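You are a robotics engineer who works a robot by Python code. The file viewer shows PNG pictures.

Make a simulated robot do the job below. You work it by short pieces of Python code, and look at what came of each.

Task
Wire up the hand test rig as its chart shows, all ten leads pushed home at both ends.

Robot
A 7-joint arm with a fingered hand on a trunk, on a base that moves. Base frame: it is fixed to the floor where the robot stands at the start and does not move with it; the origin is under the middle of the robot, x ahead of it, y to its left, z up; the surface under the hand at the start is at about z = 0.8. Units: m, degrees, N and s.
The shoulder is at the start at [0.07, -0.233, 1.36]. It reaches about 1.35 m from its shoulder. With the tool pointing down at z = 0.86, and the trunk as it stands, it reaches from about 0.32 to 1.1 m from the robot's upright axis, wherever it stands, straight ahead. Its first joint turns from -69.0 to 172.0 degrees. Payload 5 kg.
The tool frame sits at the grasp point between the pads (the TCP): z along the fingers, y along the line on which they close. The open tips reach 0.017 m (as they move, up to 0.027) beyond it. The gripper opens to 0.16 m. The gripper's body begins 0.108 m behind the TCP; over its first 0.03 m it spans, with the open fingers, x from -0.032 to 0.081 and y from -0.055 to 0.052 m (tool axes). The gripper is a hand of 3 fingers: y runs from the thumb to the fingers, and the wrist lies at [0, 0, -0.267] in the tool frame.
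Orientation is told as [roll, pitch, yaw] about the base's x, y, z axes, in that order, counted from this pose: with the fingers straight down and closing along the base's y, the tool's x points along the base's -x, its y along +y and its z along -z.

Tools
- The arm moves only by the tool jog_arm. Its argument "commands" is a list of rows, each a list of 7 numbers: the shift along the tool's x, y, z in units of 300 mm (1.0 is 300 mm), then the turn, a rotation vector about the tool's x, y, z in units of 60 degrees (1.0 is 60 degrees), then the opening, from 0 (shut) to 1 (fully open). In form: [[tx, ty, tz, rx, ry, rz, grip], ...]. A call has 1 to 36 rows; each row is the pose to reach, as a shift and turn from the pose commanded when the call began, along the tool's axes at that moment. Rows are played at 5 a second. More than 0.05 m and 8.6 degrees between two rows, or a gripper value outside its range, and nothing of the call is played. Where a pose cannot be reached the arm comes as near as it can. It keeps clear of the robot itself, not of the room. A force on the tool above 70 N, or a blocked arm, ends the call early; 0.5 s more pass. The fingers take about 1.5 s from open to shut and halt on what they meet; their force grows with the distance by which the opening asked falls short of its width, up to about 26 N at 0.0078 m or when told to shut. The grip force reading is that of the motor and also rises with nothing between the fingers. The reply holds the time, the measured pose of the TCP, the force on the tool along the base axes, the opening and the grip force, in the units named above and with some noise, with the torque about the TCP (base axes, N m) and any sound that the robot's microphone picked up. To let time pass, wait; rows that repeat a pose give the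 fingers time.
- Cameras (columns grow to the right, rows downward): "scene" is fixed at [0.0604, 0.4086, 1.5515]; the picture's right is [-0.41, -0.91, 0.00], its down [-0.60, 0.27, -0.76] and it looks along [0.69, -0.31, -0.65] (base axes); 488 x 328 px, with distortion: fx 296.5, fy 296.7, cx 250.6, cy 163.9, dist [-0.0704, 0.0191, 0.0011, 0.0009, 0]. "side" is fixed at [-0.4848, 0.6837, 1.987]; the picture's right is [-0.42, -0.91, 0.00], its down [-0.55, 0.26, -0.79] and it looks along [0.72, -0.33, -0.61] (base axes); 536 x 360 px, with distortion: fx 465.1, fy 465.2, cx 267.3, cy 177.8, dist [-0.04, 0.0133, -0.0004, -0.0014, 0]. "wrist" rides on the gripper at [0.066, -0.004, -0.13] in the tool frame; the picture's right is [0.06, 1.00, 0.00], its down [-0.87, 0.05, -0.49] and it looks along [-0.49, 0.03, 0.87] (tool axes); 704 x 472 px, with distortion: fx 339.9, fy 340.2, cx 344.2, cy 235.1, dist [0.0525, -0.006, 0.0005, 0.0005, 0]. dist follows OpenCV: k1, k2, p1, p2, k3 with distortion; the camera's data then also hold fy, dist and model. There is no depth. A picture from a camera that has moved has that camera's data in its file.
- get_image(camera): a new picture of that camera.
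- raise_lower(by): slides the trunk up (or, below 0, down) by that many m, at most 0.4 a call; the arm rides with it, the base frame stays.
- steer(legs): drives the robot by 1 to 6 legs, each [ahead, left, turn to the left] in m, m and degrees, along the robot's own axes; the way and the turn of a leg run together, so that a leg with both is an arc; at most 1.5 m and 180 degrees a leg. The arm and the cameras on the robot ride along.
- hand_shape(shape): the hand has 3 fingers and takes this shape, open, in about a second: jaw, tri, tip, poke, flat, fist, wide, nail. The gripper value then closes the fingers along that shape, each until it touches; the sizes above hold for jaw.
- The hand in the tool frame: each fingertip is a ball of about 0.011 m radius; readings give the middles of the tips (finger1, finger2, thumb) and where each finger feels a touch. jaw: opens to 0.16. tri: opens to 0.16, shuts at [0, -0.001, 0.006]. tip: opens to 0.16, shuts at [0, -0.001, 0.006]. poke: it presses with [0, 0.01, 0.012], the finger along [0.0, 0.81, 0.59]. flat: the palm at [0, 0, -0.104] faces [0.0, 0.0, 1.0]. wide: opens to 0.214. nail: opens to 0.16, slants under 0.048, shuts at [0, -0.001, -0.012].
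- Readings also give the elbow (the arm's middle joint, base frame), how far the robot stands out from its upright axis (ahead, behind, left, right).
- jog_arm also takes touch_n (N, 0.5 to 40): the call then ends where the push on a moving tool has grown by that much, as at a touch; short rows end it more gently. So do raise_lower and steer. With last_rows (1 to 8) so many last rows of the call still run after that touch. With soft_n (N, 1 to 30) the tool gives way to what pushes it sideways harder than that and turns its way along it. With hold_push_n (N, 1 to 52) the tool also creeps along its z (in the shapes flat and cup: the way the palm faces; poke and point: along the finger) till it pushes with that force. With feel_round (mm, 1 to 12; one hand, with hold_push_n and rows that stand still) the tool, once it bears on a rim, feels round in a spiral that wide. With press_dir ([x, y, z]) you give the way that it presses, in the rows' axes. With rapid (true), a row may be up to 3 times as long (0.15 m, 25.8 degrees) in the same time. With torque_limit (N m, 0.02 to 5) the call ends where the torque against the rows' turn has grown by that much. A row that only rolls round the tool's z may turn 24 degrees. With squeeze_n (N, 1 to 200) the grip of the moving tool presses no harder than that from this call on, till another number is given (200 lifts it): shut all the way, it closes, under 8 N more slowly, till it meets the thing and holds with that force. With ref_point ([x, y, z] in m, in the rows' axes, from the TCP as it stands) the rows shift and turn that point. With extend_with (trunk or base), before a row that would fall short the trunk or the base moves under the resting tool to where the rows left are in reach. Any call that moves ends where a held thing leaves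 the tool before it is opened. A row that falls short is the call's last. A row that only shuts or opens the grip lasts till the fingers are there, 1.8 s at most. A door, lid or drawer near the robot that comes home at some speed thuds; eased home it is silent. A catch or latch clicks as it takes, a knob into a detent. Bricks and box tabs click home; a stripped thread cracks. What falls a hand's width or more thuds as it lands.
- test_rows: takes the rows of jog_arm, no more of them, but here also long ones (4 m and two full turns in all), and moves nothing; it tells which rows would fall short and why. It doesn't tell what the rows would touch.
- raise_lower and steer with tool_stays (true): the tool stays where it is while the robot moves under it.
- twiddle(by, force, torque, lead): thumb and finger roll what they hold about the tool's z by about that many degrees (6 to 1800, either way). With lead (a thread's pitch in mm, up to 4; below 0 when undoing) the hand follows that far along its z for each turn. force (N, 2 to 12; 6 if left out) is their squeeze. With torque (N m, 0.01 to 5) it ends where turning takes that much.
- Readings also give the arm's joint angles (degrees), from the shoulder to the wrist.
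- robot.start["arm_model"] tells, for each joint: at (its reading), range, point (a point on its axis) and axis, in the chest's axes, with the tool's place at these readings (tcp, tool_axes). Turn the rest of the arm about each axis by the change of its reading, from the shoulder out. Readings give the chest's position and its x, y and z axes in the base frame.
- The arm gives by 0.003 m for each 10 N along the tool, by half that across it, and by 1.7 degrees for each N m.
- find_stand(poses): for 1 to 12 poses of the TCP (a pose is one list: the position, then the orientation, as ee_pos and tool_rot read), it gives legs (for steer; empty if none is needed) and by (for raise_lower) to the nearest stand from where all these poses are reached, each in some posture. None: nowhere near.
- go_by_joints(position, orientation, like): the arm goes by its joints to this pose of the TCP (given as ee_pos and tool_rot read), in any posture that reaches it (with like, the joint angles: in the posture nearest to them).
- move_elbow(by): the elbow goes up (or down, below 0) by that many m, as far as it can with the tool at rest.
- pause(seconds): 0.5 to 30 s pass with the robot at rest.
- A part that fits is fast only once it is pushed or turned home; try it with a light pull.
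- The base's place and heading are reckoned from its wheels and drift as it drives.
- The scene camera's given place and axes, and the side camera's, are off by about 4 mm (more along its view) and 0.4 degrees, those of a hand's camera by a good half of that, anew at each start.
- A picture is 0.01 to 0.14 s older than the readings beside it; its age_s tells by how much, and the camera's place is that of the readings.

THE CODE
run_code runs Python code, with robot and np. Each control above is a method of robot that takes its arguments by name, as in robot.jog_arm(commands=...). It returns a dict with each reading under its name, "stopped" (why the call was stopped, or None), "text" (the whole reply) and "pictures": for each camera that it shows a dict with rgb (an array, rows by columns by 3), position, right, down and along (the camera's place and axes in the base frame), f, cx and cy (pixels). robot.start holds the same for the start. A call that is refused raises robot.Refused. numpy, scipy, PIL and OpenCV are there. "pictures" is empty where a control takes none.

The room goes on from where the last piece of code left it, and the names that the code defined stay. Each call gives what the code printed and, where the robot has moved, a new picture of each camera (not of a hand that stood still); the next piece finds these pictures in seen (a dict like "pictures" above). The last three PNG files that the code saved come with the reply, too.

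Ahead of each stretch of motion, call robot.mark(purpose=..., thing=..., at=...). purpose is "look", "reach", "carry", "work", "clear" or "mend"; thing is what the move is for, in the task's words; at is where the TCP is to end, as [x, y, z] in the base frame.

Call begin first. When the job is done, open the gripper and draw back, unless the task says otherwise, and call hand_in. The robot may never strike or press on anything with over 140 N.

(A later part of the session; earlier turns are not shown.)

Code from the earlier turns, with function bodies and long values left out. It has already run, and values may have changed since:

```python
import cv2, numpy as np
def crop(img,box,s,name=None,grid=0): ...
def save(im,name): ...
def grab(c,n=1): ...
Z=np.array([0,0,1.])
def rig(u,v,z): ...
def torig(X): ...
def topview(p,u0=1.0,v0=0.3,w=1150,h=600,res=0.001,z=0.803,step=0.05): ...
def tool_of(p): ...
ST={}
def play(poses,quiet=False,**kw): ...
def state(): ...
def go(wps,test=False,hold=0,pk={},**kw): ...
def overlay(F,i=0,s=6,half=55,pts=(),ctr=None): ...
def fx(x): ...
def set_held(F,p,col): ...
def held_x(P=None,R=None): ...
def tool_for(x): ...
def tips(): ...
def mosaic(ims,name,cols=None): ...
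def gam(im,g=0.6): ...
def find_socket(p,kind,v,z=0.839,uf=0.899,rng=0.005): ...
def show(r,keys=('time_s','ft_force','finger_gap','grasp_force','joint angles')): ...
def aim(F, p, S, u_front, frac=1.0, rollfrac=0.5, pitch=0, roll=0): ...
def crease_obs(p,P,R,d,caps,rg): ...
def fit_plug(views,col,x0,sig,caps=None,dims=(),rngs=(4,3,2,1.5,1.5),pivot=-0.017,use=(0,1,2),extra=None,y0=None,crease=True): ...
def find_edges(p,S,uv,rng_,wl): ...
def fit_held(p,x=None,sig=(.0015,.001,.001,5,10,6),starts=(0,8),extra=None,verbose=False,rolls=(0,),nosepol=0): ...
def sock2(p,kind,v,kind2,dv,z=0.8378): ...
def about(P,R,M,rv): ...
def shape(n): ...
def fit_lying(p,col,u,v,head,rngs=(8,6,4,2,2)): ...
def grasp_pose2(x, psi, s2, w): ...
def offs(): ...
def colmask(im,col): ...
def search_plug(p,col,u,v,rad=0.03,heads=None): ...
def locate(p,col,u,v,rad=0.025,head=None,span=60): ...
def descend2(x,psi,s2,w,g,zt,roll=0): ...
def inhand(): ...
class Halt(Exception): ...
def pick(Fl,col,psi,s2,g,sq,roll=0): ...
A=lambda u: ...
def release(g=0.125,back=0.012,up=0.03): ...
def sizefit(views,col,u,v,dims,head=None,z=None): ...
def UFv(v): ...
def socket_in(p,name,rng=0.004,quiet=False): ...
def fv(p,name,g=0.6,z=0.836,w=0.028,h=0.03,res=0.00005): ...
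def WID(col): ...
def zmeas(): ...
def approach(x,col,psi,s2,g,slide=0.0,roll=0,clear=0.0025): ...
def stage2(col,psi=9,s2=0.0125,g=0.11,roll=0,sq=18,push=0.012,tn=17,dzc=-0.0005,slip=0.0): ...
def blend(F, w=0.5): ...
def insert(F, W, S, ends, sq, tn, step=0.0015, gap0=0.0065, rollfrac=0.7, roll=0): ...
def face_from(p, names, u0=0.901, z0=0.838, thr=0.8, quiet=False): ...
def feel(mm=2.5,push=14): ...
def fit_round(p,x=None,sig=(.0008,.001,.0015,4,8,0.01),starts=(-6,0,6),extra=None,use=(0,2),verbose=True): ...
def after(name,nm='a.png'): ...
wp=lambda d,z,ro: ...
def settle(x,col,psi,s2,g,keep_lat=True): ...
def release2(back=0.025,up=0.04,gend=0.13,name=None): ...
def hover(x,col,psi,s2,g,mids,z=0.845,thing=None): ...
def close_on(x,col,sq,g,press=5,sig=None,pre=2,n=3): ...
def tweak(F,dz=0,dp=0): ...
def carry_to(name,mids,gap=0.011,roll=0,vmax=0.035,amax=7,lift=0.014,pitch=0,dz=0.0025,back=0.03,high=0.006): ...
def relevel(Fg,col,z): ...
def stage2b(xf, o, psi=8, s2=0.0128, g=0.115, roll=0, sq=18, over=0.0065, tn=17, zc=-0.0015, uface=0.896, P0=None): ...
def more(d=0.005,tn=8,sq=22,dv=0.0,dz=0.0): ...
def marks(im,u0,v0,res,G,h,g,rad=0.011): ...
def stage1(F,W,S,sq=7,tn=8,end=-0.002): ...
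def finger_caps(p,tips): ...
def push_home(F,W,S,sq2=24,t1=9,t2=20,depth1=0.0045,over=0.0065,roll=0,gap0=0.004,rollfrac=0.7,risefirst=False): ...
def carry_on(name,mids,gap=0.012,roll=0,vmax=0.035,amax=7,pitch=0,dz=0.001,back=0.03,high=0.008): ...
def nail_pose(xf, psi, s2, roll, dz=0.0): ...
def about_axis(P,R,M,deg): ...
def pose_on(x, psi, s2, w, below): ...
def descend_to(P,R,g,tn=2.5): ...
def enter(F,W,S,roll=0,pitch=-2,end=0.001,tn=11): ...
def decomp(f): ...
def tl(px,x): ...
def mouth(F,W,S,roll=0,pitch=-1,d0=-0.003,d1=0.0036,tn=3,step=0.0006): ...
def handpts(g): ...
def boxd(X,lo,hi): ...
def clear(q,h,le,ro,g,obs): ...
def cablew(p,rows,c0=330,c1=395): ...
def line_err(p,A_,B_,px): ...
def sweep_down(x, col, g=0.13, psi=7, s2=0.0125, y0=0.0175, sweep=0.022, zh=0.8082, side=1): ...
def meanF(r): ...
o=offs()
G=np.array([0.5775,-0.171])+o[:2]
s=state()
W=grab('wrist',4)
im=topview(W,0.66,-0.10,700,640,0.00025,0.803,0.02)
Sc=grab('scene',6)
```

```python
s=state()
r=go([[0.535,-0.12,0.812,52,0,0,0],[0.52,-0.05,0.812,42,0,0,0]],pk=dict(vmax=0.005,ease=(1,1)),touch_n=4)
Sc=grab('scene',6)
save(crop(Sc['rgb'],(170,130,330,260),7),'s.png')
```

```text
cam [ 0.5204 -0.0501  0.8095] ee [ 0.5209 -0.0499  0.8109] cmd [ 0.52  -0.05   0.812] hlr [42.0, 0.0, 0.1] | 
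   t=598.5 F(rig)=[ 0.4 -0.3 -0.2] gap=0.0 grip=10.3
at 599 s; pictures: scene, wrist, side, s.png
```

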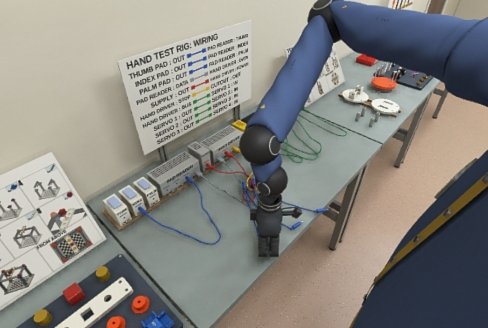

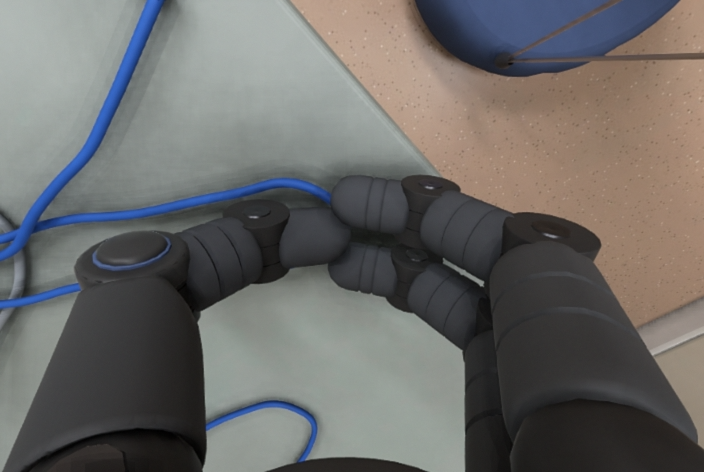

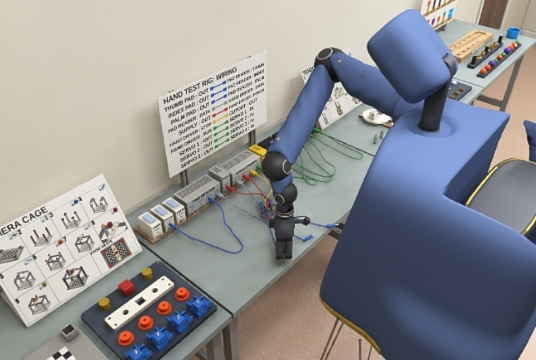

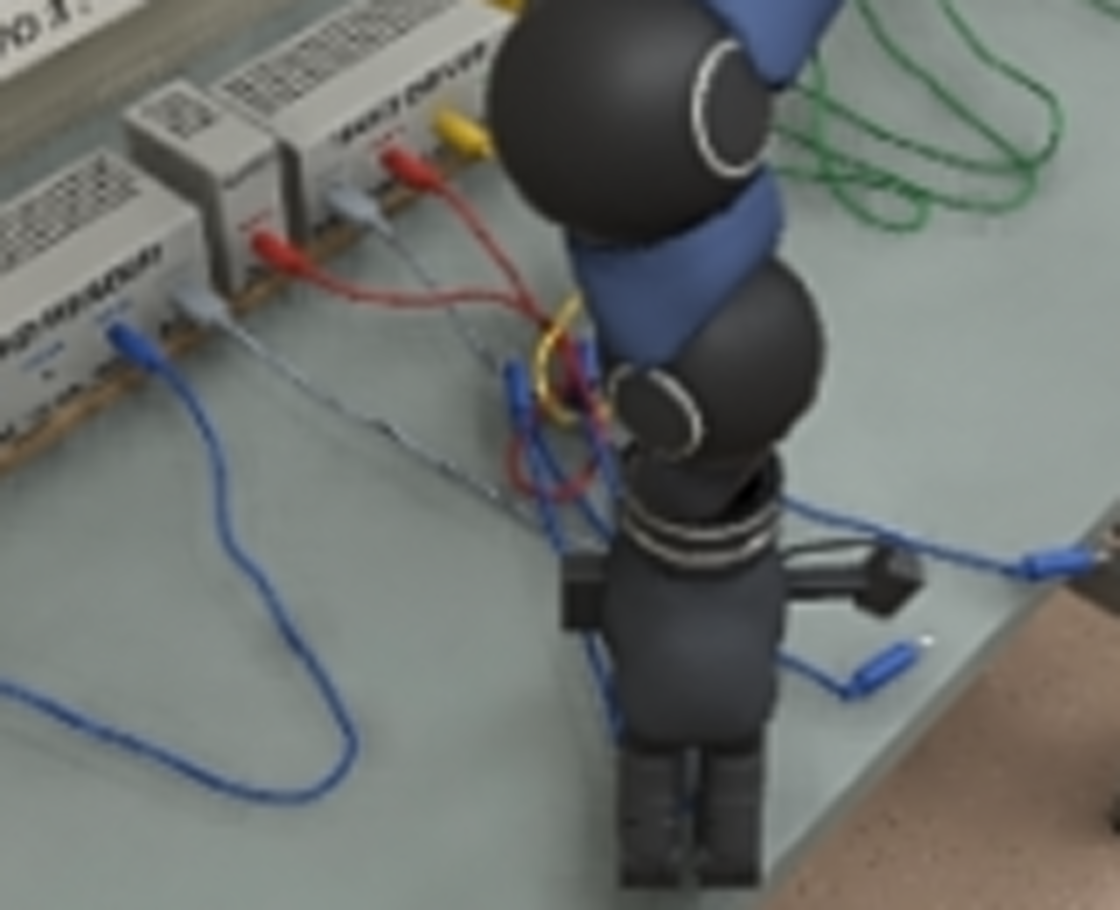

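```python
Sd=grab('side',10)
save(gam(topview(Sc,0.90,0.05,900,1000,0.0005,0.807,0.05),0.8),'t.png')
save(crop(Sd['rgb'],(210,160,360,270),8),'s.png')
W=grab('wrist',4); save(gam(topview(W,0.72,0.05,700,600,0.0005,0.805,0.05),0.8),'t2.png')
```

```text
at 599 s; pictures: t.png, s.png, t2.png
```

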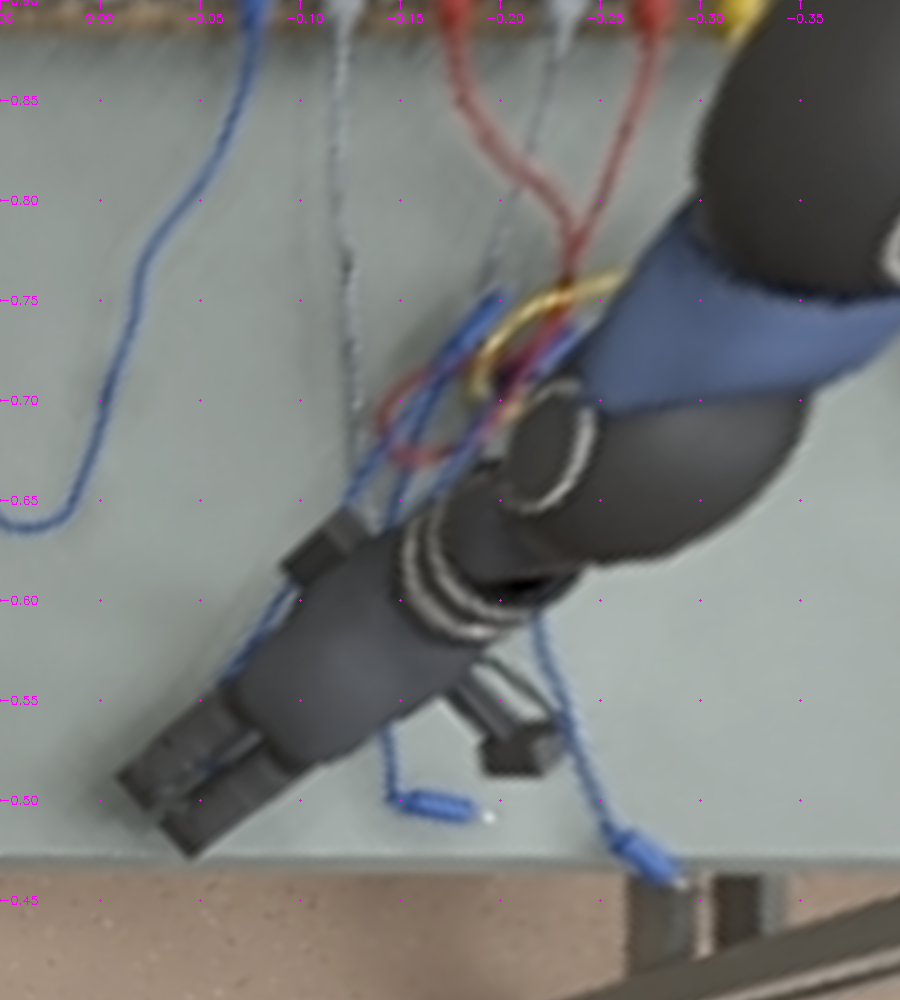

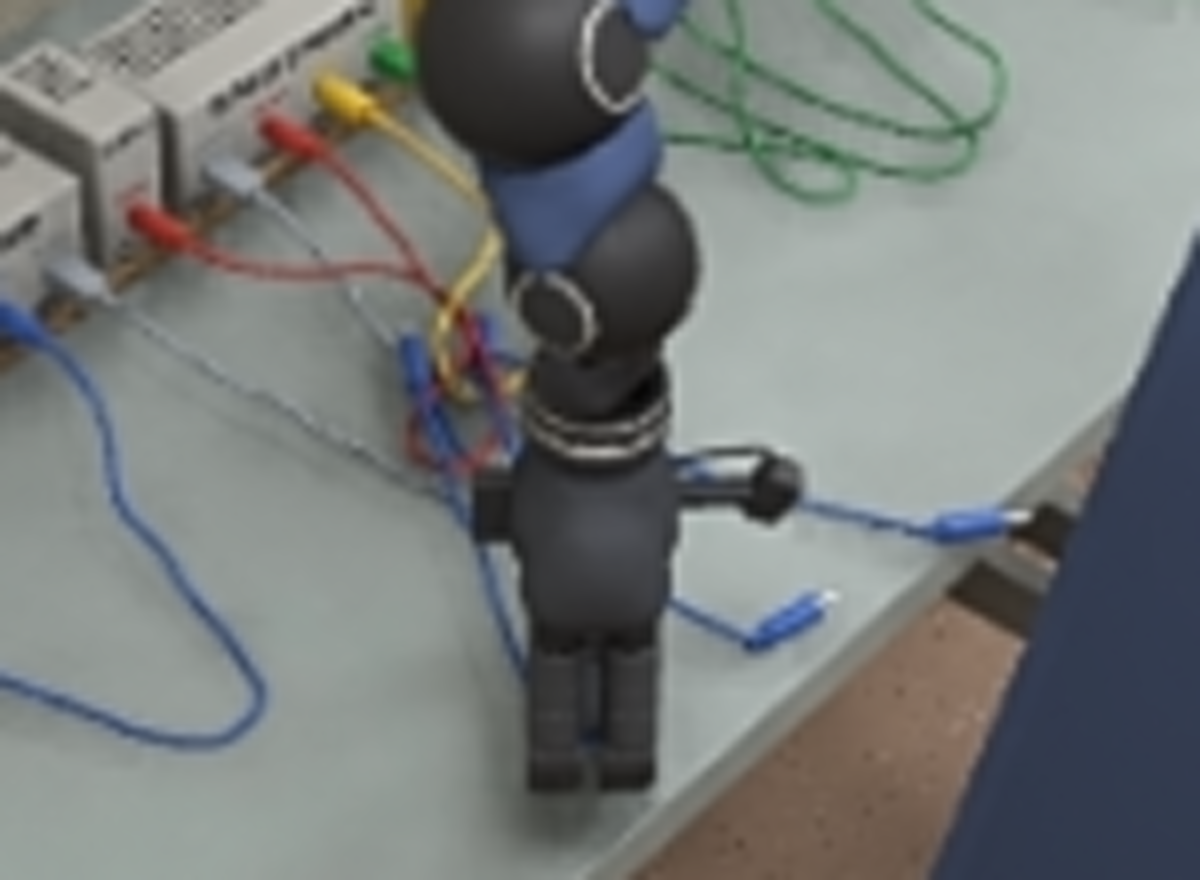

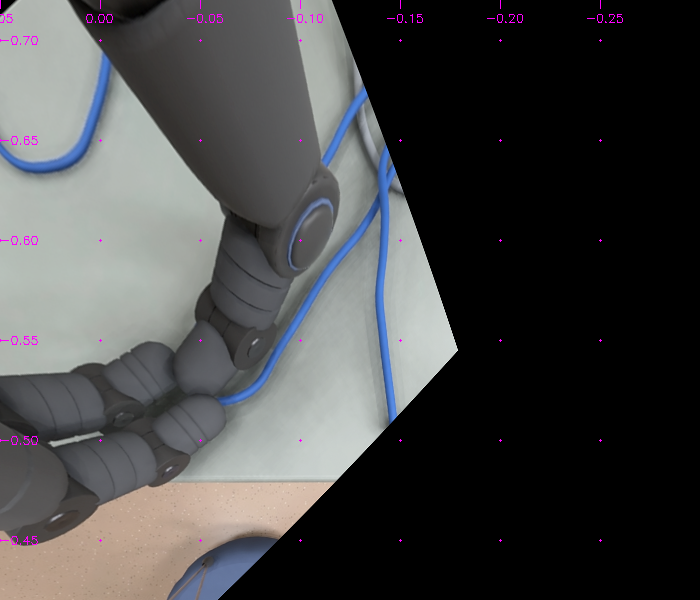

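```python
r=go([[0.575,0.0,0.835,30,0,0,0],[0.60,0.075,0.85,20,0,0,0]],pk=dict(vmax=0.005,ease=(1,1)),touch_n=3.5)
Sc=grab('scene',8); Sd=grab('side',8)
save(crop(Sc['rgb'],(190,130,330,250),8),'s.png'); save(crop(Sd['rgb'],(210,160,360,270),8),'s2.png')
save(gam(topview(Sc,0.90,0.05,900,1000,0.0005,0.807,0.05),0.8),'t.png')
```

```text
cam [0.5988 0.0751 0.8493] ee [0.6006 0.0747 0.8502] cmd [0.6   0.075 0.85 ] hlr [19.8, 0.1, 0.1] | 
   t=606.0 F(rig)=[-0.5 -0.4 -0.1] gap=0.0 grip=9.7
at 608 s; pictures: scene, wrist, side, s.png, s2.png, t.png
```

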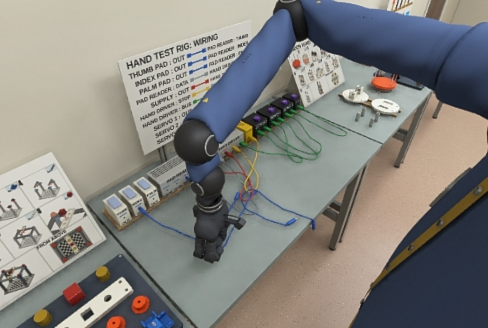

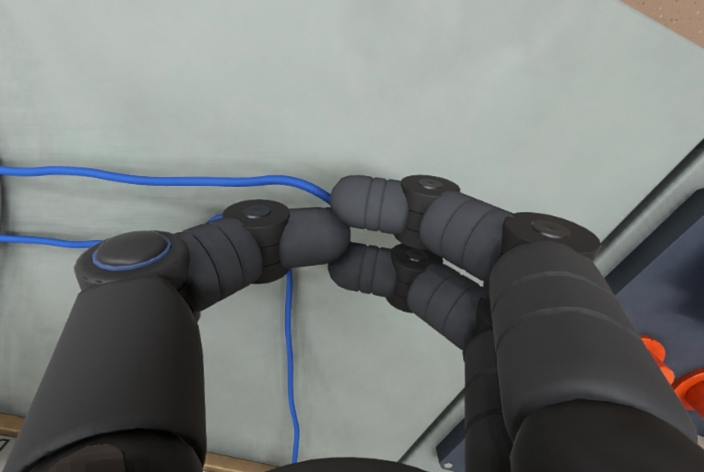

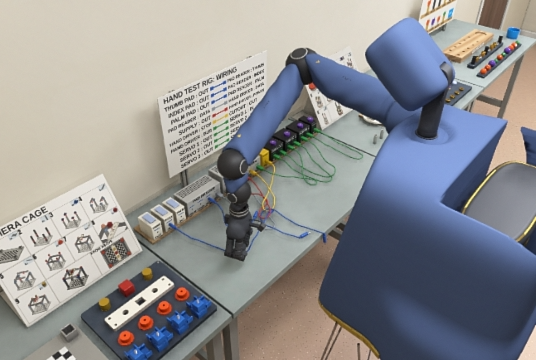

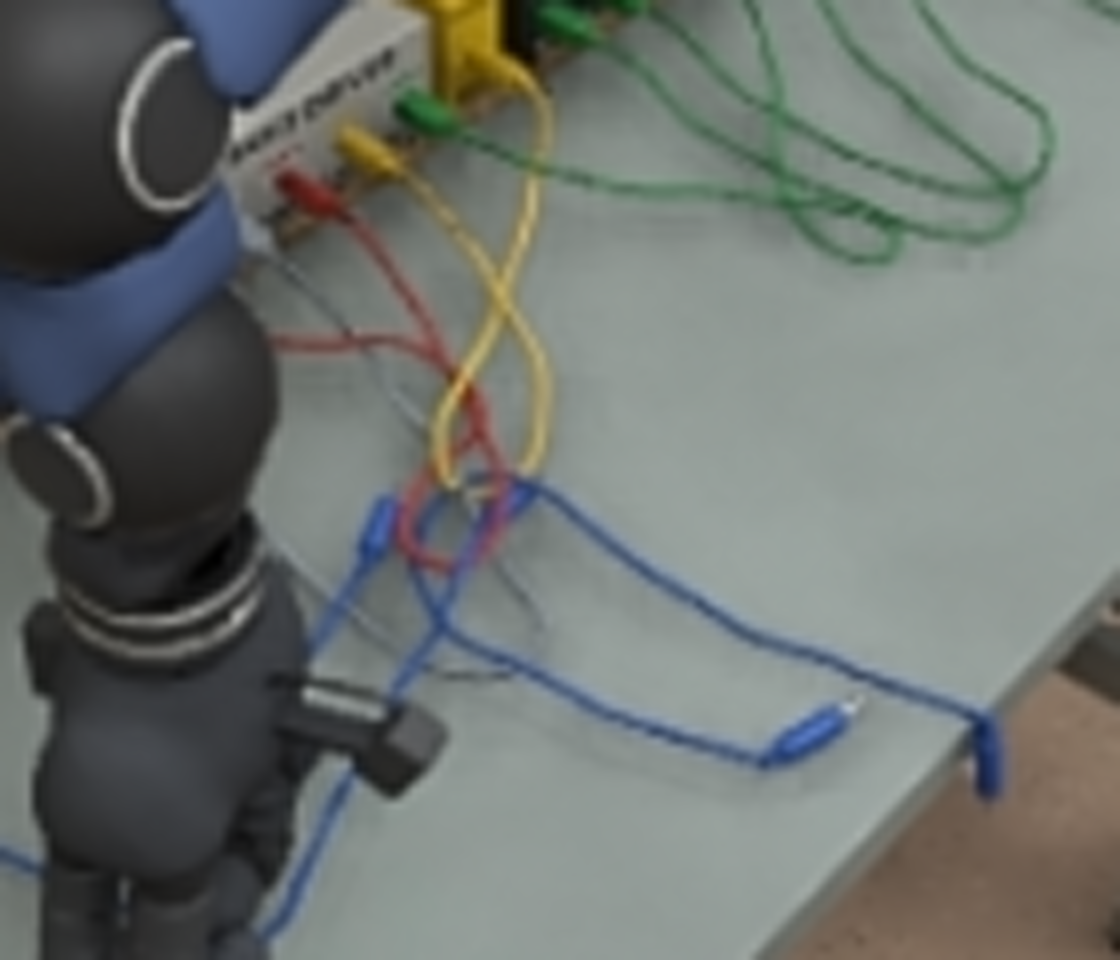

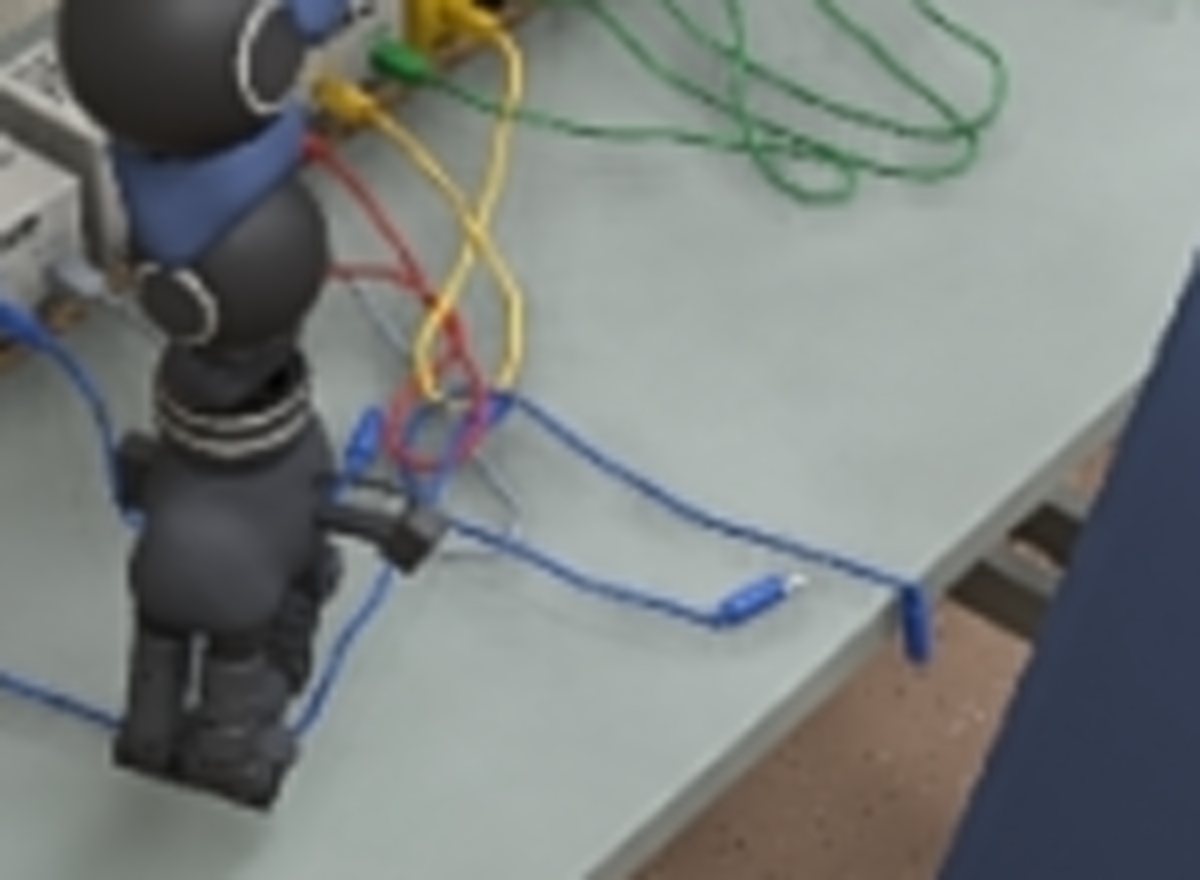

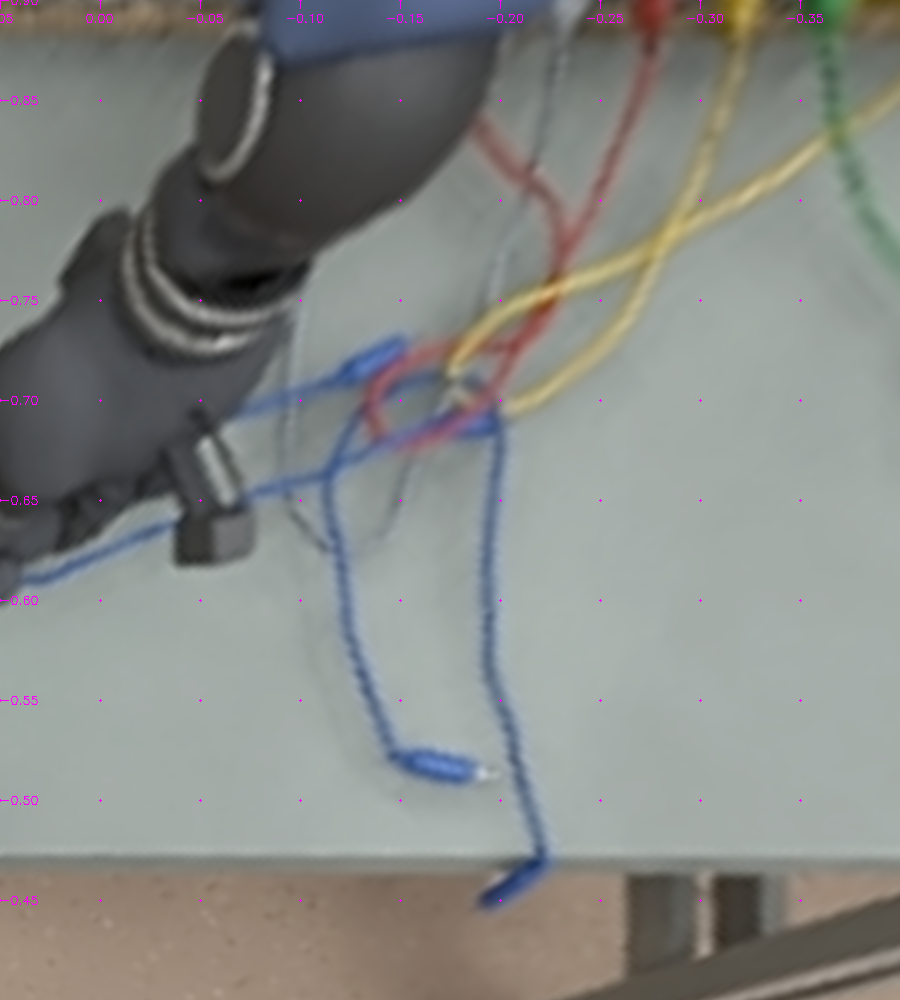

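```python
r=go([[0.575,0.14,0.85,20,0,0,0],[0.535,0.195,0.85,20,0,0,0]],pk=dict(vmax=0.005,ease=(1,1)),touch_n=3.5)
Sc=grab('scene',8); Sd=grab('side',8)
save(crop(Sc['rgb'],(170,140,330,270),7),'s.png'); save(crop(Sd['rgb'],(200,170,350,280),8),'s2.png')
save(gam(topview(Sc,0.90,0.15,1000,1000,0.0005,0.807,0.05),0.8),'t.png')
```

```text
cam [0.5345 0.1962 0.8508] ee [0.5353 0.1956 0.8507] cmd [0.535 0.195 0.85 ] hlr [19.9, 0.2, 0.2] | 
   t=614.5 F(rig)=[ 0.8 -0.1 -0.6] gap=0.0 grip=10.0
at 615 s; pictures: scene, wrist, side, s.png, s2.png, t.png
```

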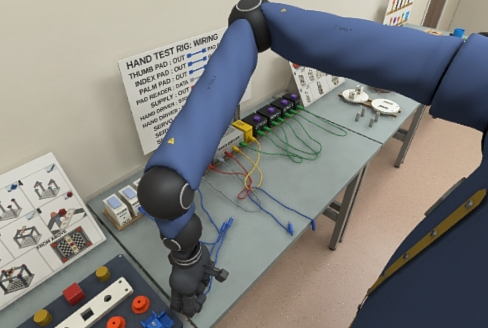

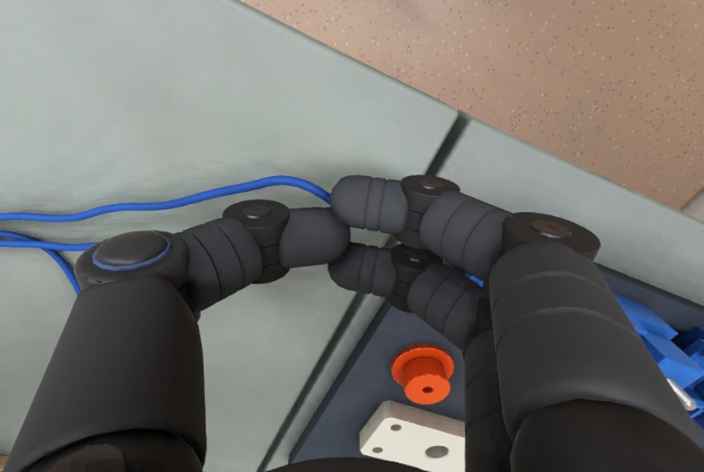

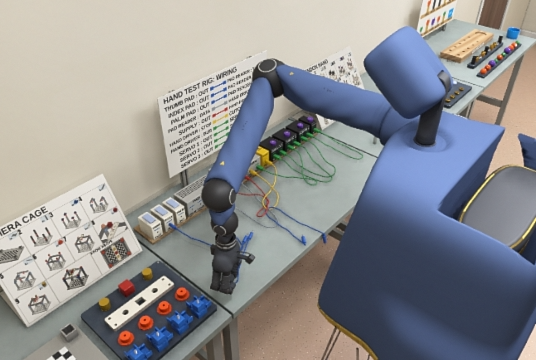

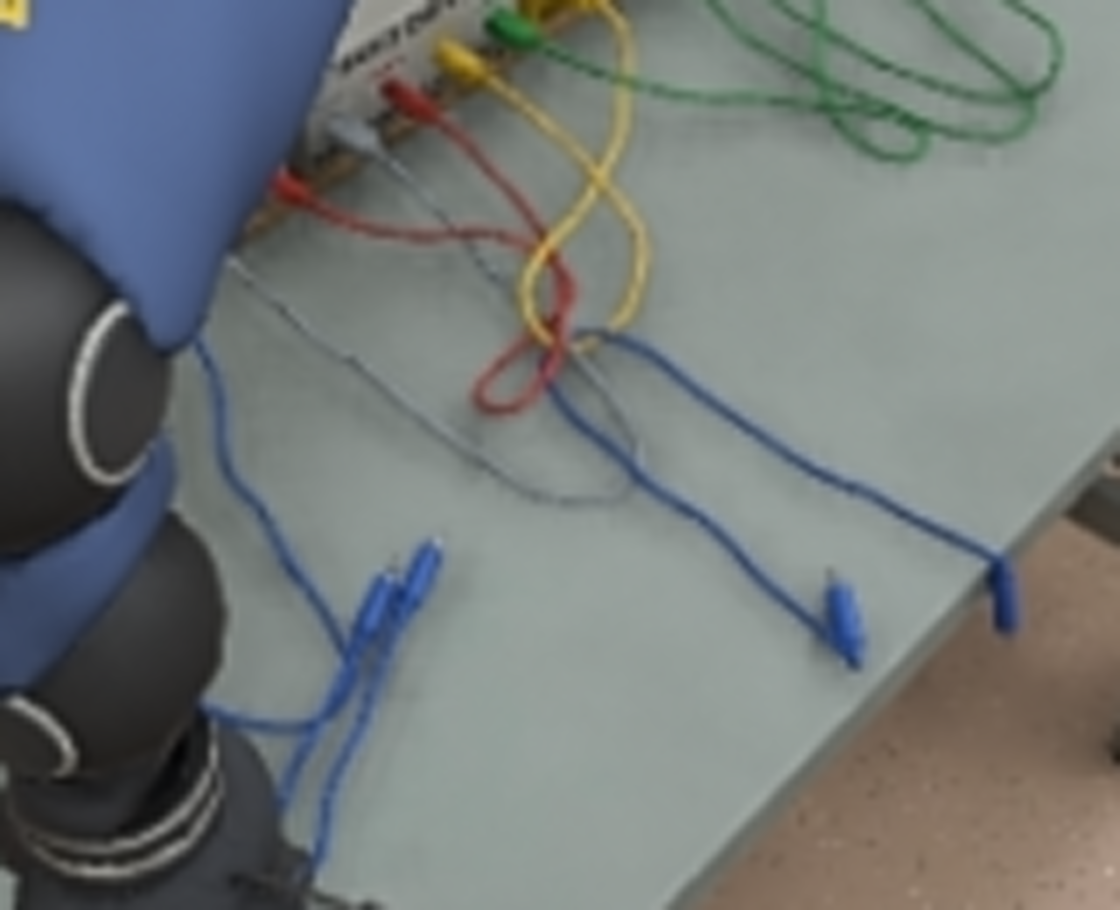

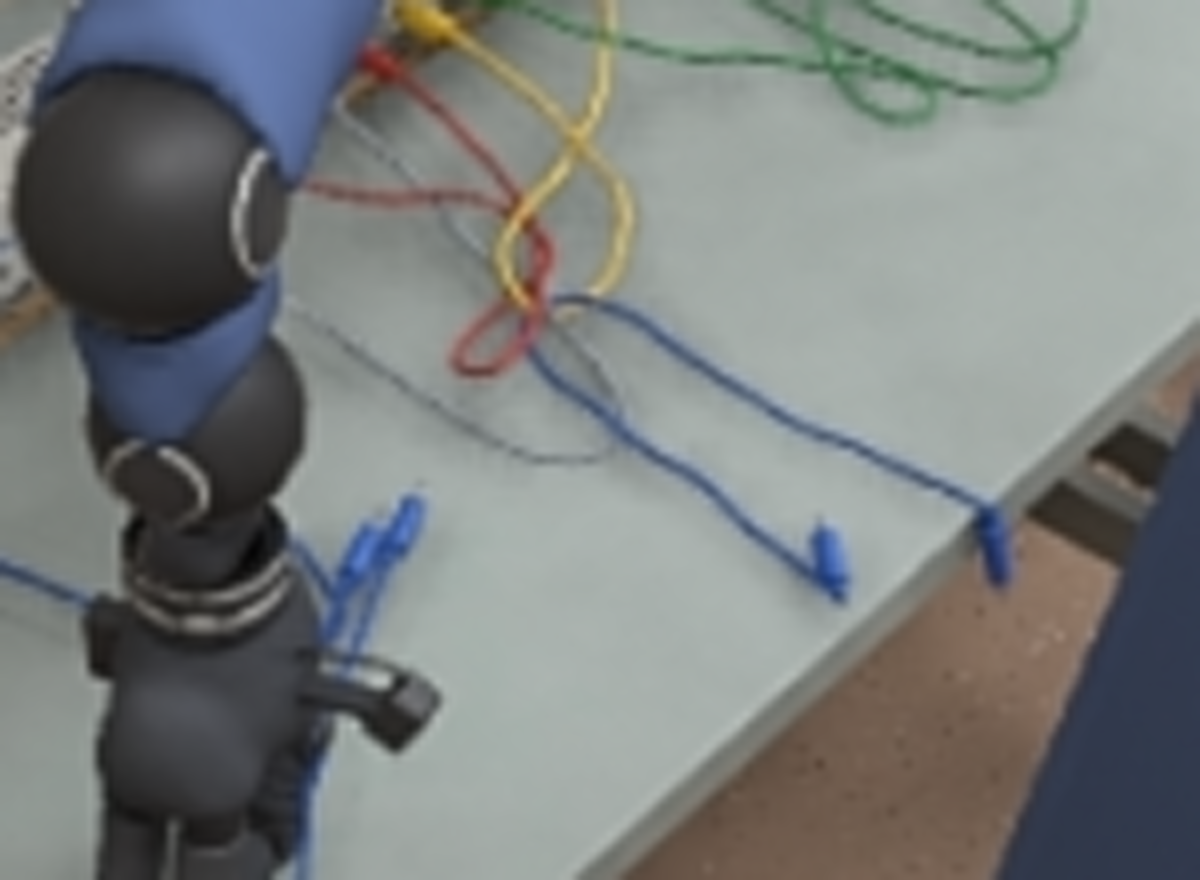

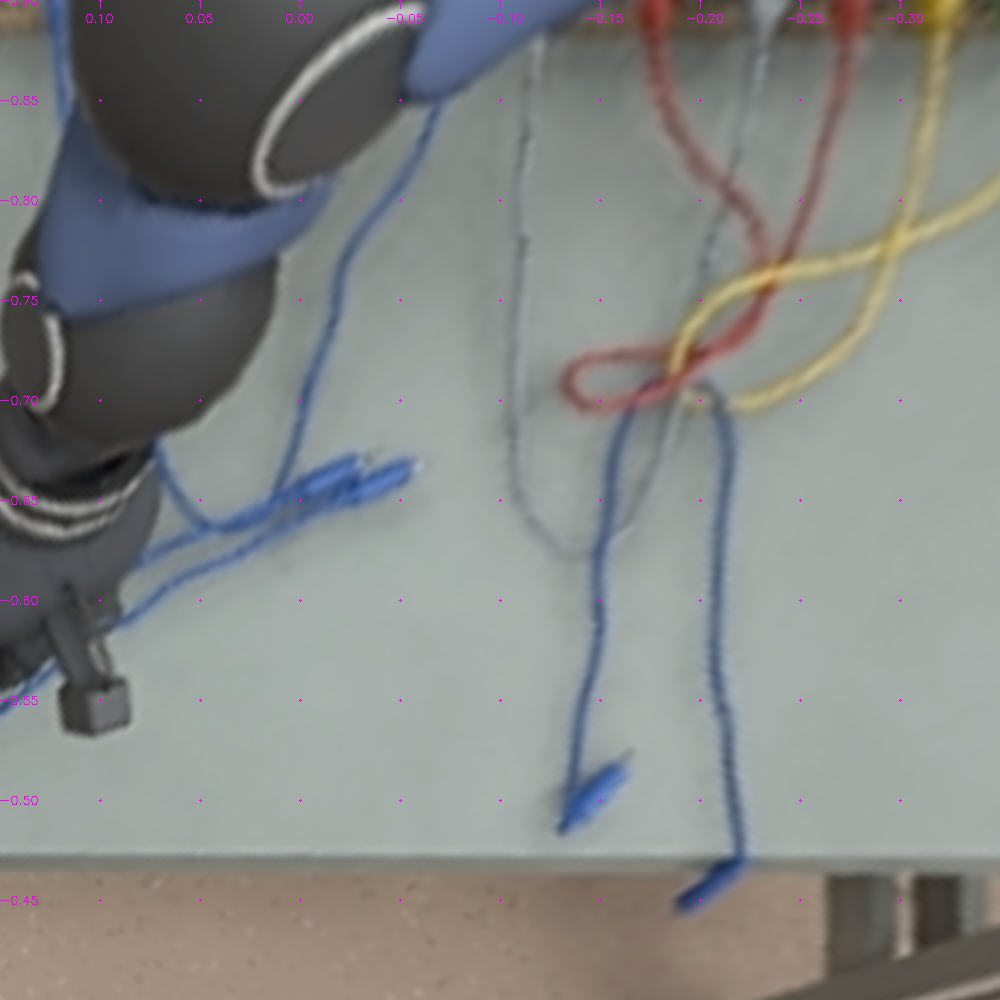

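```python
robot.mark(purpose='clear',thing='bend of the second blue lead',at=[float(a) for a in rig(0.55,0.15,0.85)])
r=go([[0.537,0.182,0.806,20,0,0,0]],pk=dict(vmax=0.012,ease=(1,1)),quiet=True)
P0=ST['P'].copy(); Rr=ST['R'].copy(); y=Rr[:,1]
r=play([(P0,Rr,0.1),(P0-0.002*y,Rr,0.2),(P0-0.005*y+0.003*Z,Rr,0.25),(P0-0.008*y+0.015*Z,Rr,0.25)],quiet=True)
robot.mark(purpose='reach',thing='blue lead plug (thumb)',at=[float(a) for a in rig(0.63,0.02,0.80)])
r=go([[0.555,0.14,0.855,8,0,0,0.2],[0.635,0.01,0.855,-60,0,0,0.13]],pk=dict(vmax=0.03))
W=grab('wrist',5)
save(gam(topview(W,0.74,0.14,1000,900,0.00025,0.805,0.02),0.8),'t.png')
```

```text
cam [0.635  0.0091 0.8551] ee [0.6347 0.0099 0.8547] cmd [0.635 0.01  0.855] hlr [-60.1, -0.0, 0.4] | 
   t=621.1 F(rig)=[-0.1 -0.6 -0.5] gap=0.0211 grip=0.1
at 621 s; pictures: scene, wrist, side, t.png
```

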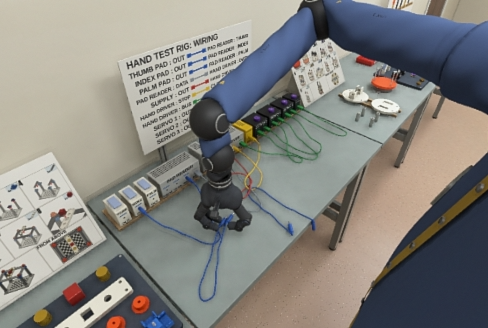

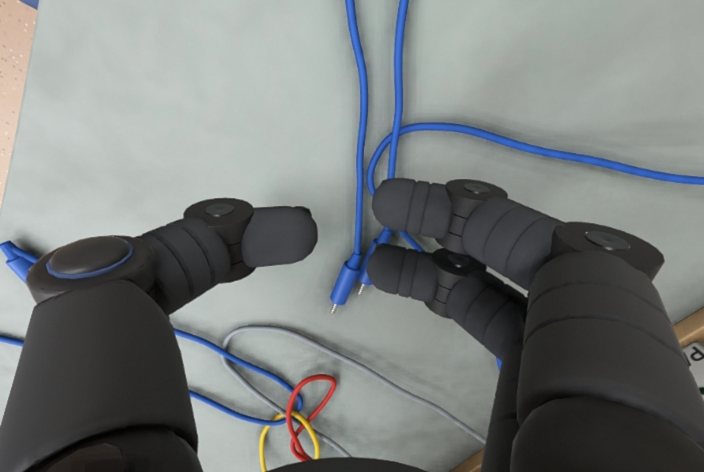

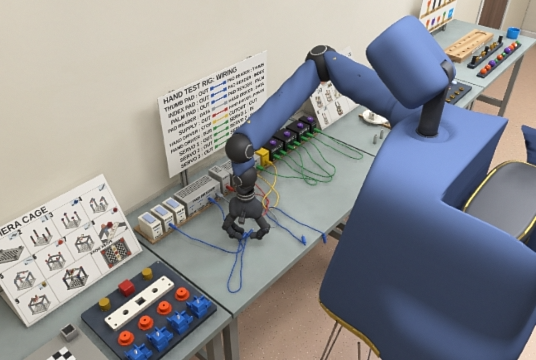

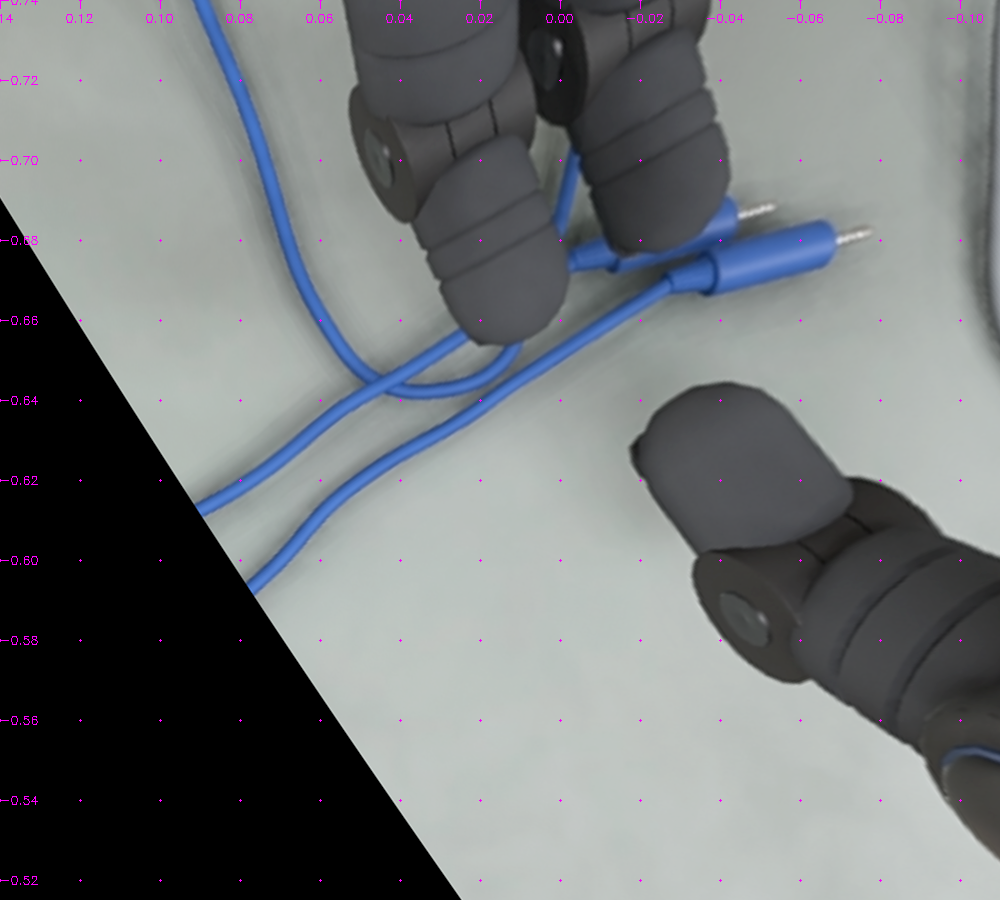

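```python
Fl=locate(W,'blue',0.6795,-0.067,0.006,-77,10)
x=list(Fl['x']); x[4]=0
G,h=grasp_pose2(x,7,0.0125,WID('blue')); t=np.radians(x[3]); l=np.array([-np.sin(t),np.cos(t)]); f=np.array([np.cos(t),np.sin(t)])
o=offs(); o[:2]=(torig(ST['P'])-torig(tool_of(W)[0]))[:2]; g=0.13; yo=g*0.08+0.011; ps=np.radians(7)
yF2=(G-np.array(x[:2]))@l+0.015*np.sin(ps)+yo*np.cos(ps)
B=G+o[:2]+(0.0175-yF2)*l-0.0005*f
robot.mark(purpose='reach',thing='blue lead plug (thumb)',at=[float(a) for a in rig(*(B-0.06*l),0.80)])
Wp=lambda d,z,le,dh=0,b=0:[*(B-d*l-b*f),z+o[2],h+dh,le,0,g]
go([Wp(0,0.835,-8),Wp(0,0.820,-11)],pk=dict(vmax=0.014,ease=(0,1)),quiet=True)
r=go([Wp(0,0.8112,-11),Wp(0.016,0.8108,-11),Wp(0.034,0.8078,-2,-3),Wp(0.050,0.8045,0,-7,0.001),Wp(0.060,0.8025,0,-9,0.002)],pk=dict(vmax=0.005,amax=3,ease=(0,0),smooth=0.15),touch_n=4)
W=grab('wrist',4)
c=np.array(x[:2])-0.06*l
Fl=locate(W,'blue',c[0],c[1],0.018,x[3]-15,35); set_held(Fl,W,'blue'); print(inhand())
save(overlay(Fl),'o.png')
```

```text
search [ 1.054e+00  6.790e-01 -7.000e-02 -7.700e+01]
lying [0.6783, -0.0635, 0.8062, -75.3, -0.6, 0.0] score 0.65 n 92
cam [ 0.607  -0.0513  0.801 ] ee [ 0.6073 -0.0509  0.8008] cmd [ 0.6078 -0.052   0.8025] hlr [-77.3, -0.3, 0.4] | 
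   t=626.2 F(rig)=[-0.2  0.2  0.6] gap=0.0212 grip=0.0 
search [  1.266   0.62   -0.083 -75.338]
lying [0.6205, -0.0814, 0.806, -75.5, -1.2, -0.1] score 0.67 n 121
[[-46.6, 15.7, 5.2], [-16.8, 14.2, 7.3], [-33.6, -27.2, 8.1]]
at 626 s; pictures: scene, wrist, side, o.png
```

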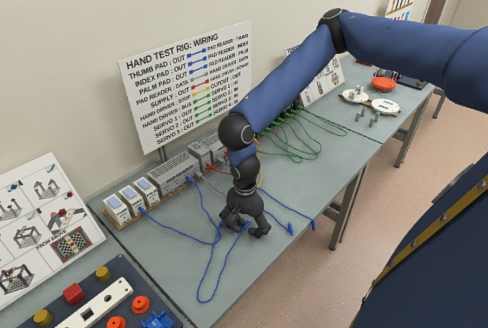

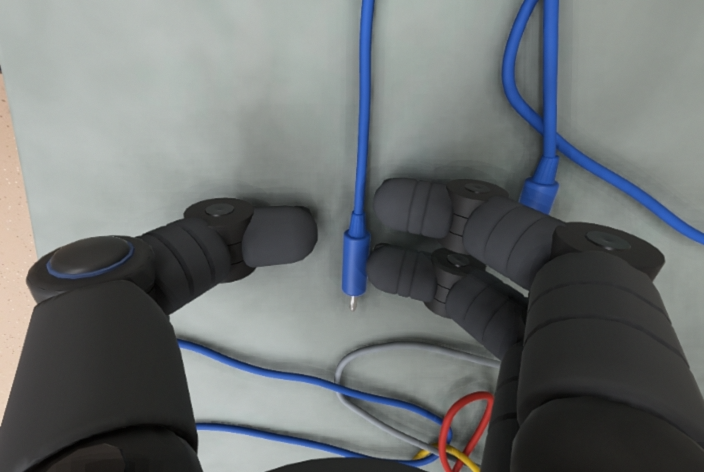

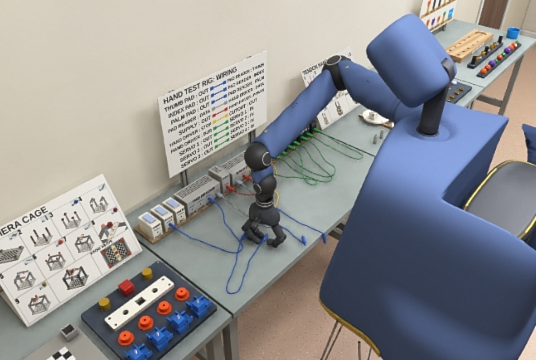

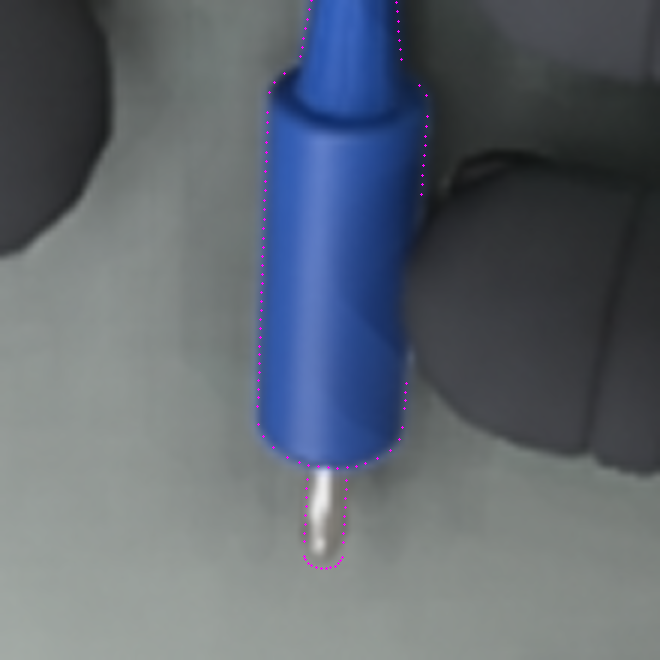

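```python
xq=list(Fl['x']); xq[4]=0
settle(xq,'blue',7,0.0130,0.13,keep_lat=False)
W=grab('wrist',3)
Fl=fit_lying(W,'blue',xq[0],xq[1],xq[3]); set_held(Fl,W,'blue'); ih=inhand(); print(ih)
if -15.5<ih[1][0]<-12 and abs(Fl['x'][3]-xq[3])<8:
    xq=list(Fl['x']); xq[4]=0
    Fg=close_on(xq,'blue',24,0.13,pre=1,n=4)
    print(tips()); save(overlay(Fg),'o.png')
```

```text
cam [ 0.6135 -0.0558  0.7987] ee [ 0.6149 -0.0558  0.7997] cmd [ 0.6135 -0.0558  0.7987] hlr [-68.7, -0.1, 0.4] | stopped in row 5: the force on the tool changed by as much as was aske
   t=627.8 F(rig)=[ 0.2  0.  -0.3] gap=0.021 grip=0.1 > touch: [[0.0163, 0.0158, -0.001], -, -]
lying [0.6214, -0.0811, 0.806, -75.6, -1.2, -0.0] score 0.72 n 150
[[-43.7, 17.5, 3.0], [-14.0, 20.6, 5.1], [-24.3, -23.0, 6.1]]
cam [ 0.6126 -0.0553  0.7976] ee [ 0.6157 -0.0569  0.7972] cmd [ 0.6126 -0.0553  0.7976] hlr [-68.6, -0.1, 0.4] | 
   t=629.8 F(rig)=[-0.6 -0.2  6.9] gap=0.0042 grip=23.9 > mean force: [0.05, 0.26, 3.53] > touch: [[0.0123, 0.0045, -0.0083], [-0.0151, 0.005, -0.0082], [-0.0012, -0.0066, -0.011]]
grasped [0.6194, -0.0816, 0.805, -74.2, -3.4, -0.0] score 0.51 [[-43.2, 9.7, 2.0], [-13.5, 13.2, 4.2], [-25.8, -13.9, 5.9]]
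[[0.0148, 0.0107, -0.0119], [-0.0152, 0.0113, -0.0124], [-0.0004, -0.0145, -0.0149]]
at 630 s; pictures: scene, wrist, side, o.png
```

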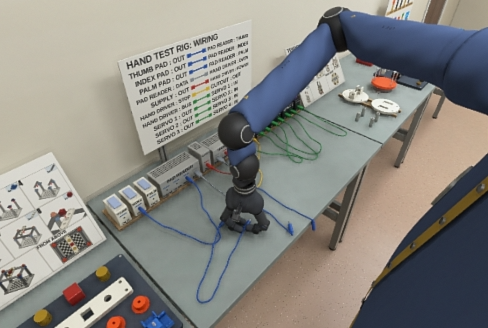

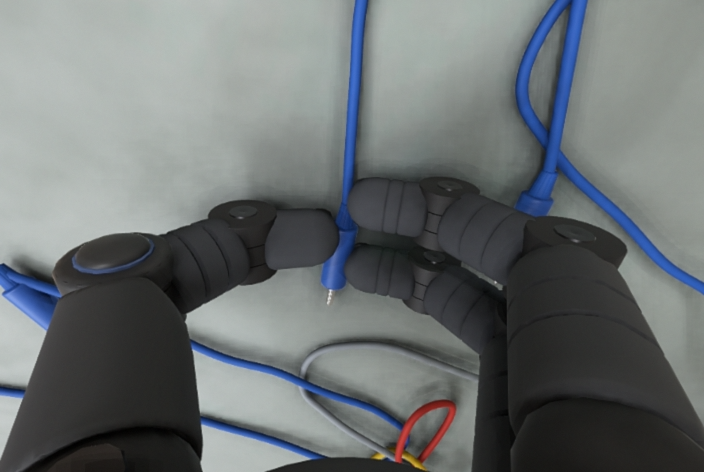

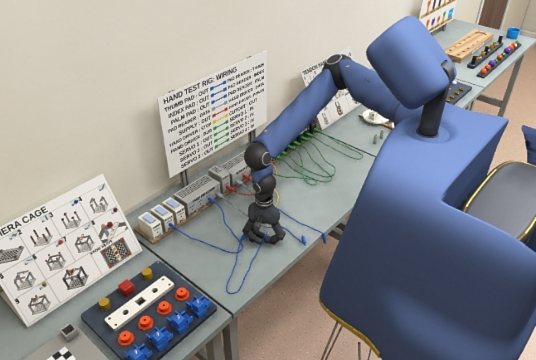

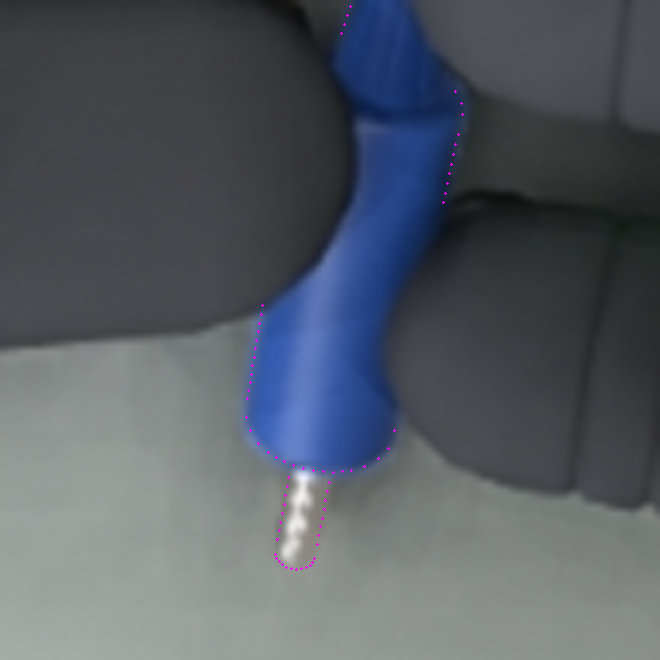

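```python
r=carry_to('thumb',[[0.65,-0.05,0.855,-50,0,-3,0],[0.76,-0.02,0.868,-5,0,-12,0]],gap=0.008,roll=-14,dz=0.0,pitch=-2.5,high=0.012,back=0.035)
W=grab('wrist',5)
print('rigid',fx(held_x(*tool_of(W))))
F=fit_round(W,use=(0,1,2))
S,c=socket_in(W,'thumb')
print(tips())
mosaic([gam(overlay(F),0.7),fv(W,'thumb',w=0.04,h=0.033,z=0.84)],'o.png',2)
```

```text
cam [ 0.8482 -0.0173  0.8342] ee [ 0.8492 -0.0168  0.8328] cmd [ 0.8463 -0.0166  0.8343] hlr [6.4, -1.0, -13.8] | 
   t=633.9 F(rig)=[-0.1  0.5 -0.1] gap=0.0034 grip=23.6 > touch: [[0.0127, 0.0028, -0.0086], [-0.0138, 0.0036, -0.0099], [-0.0022, -0.0045, -0.0096]]
rigid [0.8754, -0.0156, 0.8418, 0.1, -2.8, -14.3]
    [0.8752, -0.0155, 0.8425, 0.6, -0.2, -14.3] 0.74 76
    [0.8752, -0.0155, 0.8425, 0.6, -0.1, -14.3] 0.74 76
    [0.8745, -0.0151, 0.8446, 2.0, 9.9, -14.3] 0.66 88
fit [0.8752, -0.0155, 0.8425, 0.6, -0.1, -14.3] score 0.74 n 76 W 11.3 tip [ 0.889  -0.0153  0.8424]
socket thumb [ 0.8951 -0.015   0.8424] in plane [ 0.8952 -0.015   0.8423] match 0.98
[[0.0146, 0.0103, -0.0123], [-0.0152, 0.0113, -0.0124], [0.0002, -0.0127, -0.0143]]
at 634 s; pictures: scene, wrist, side, o.png
```

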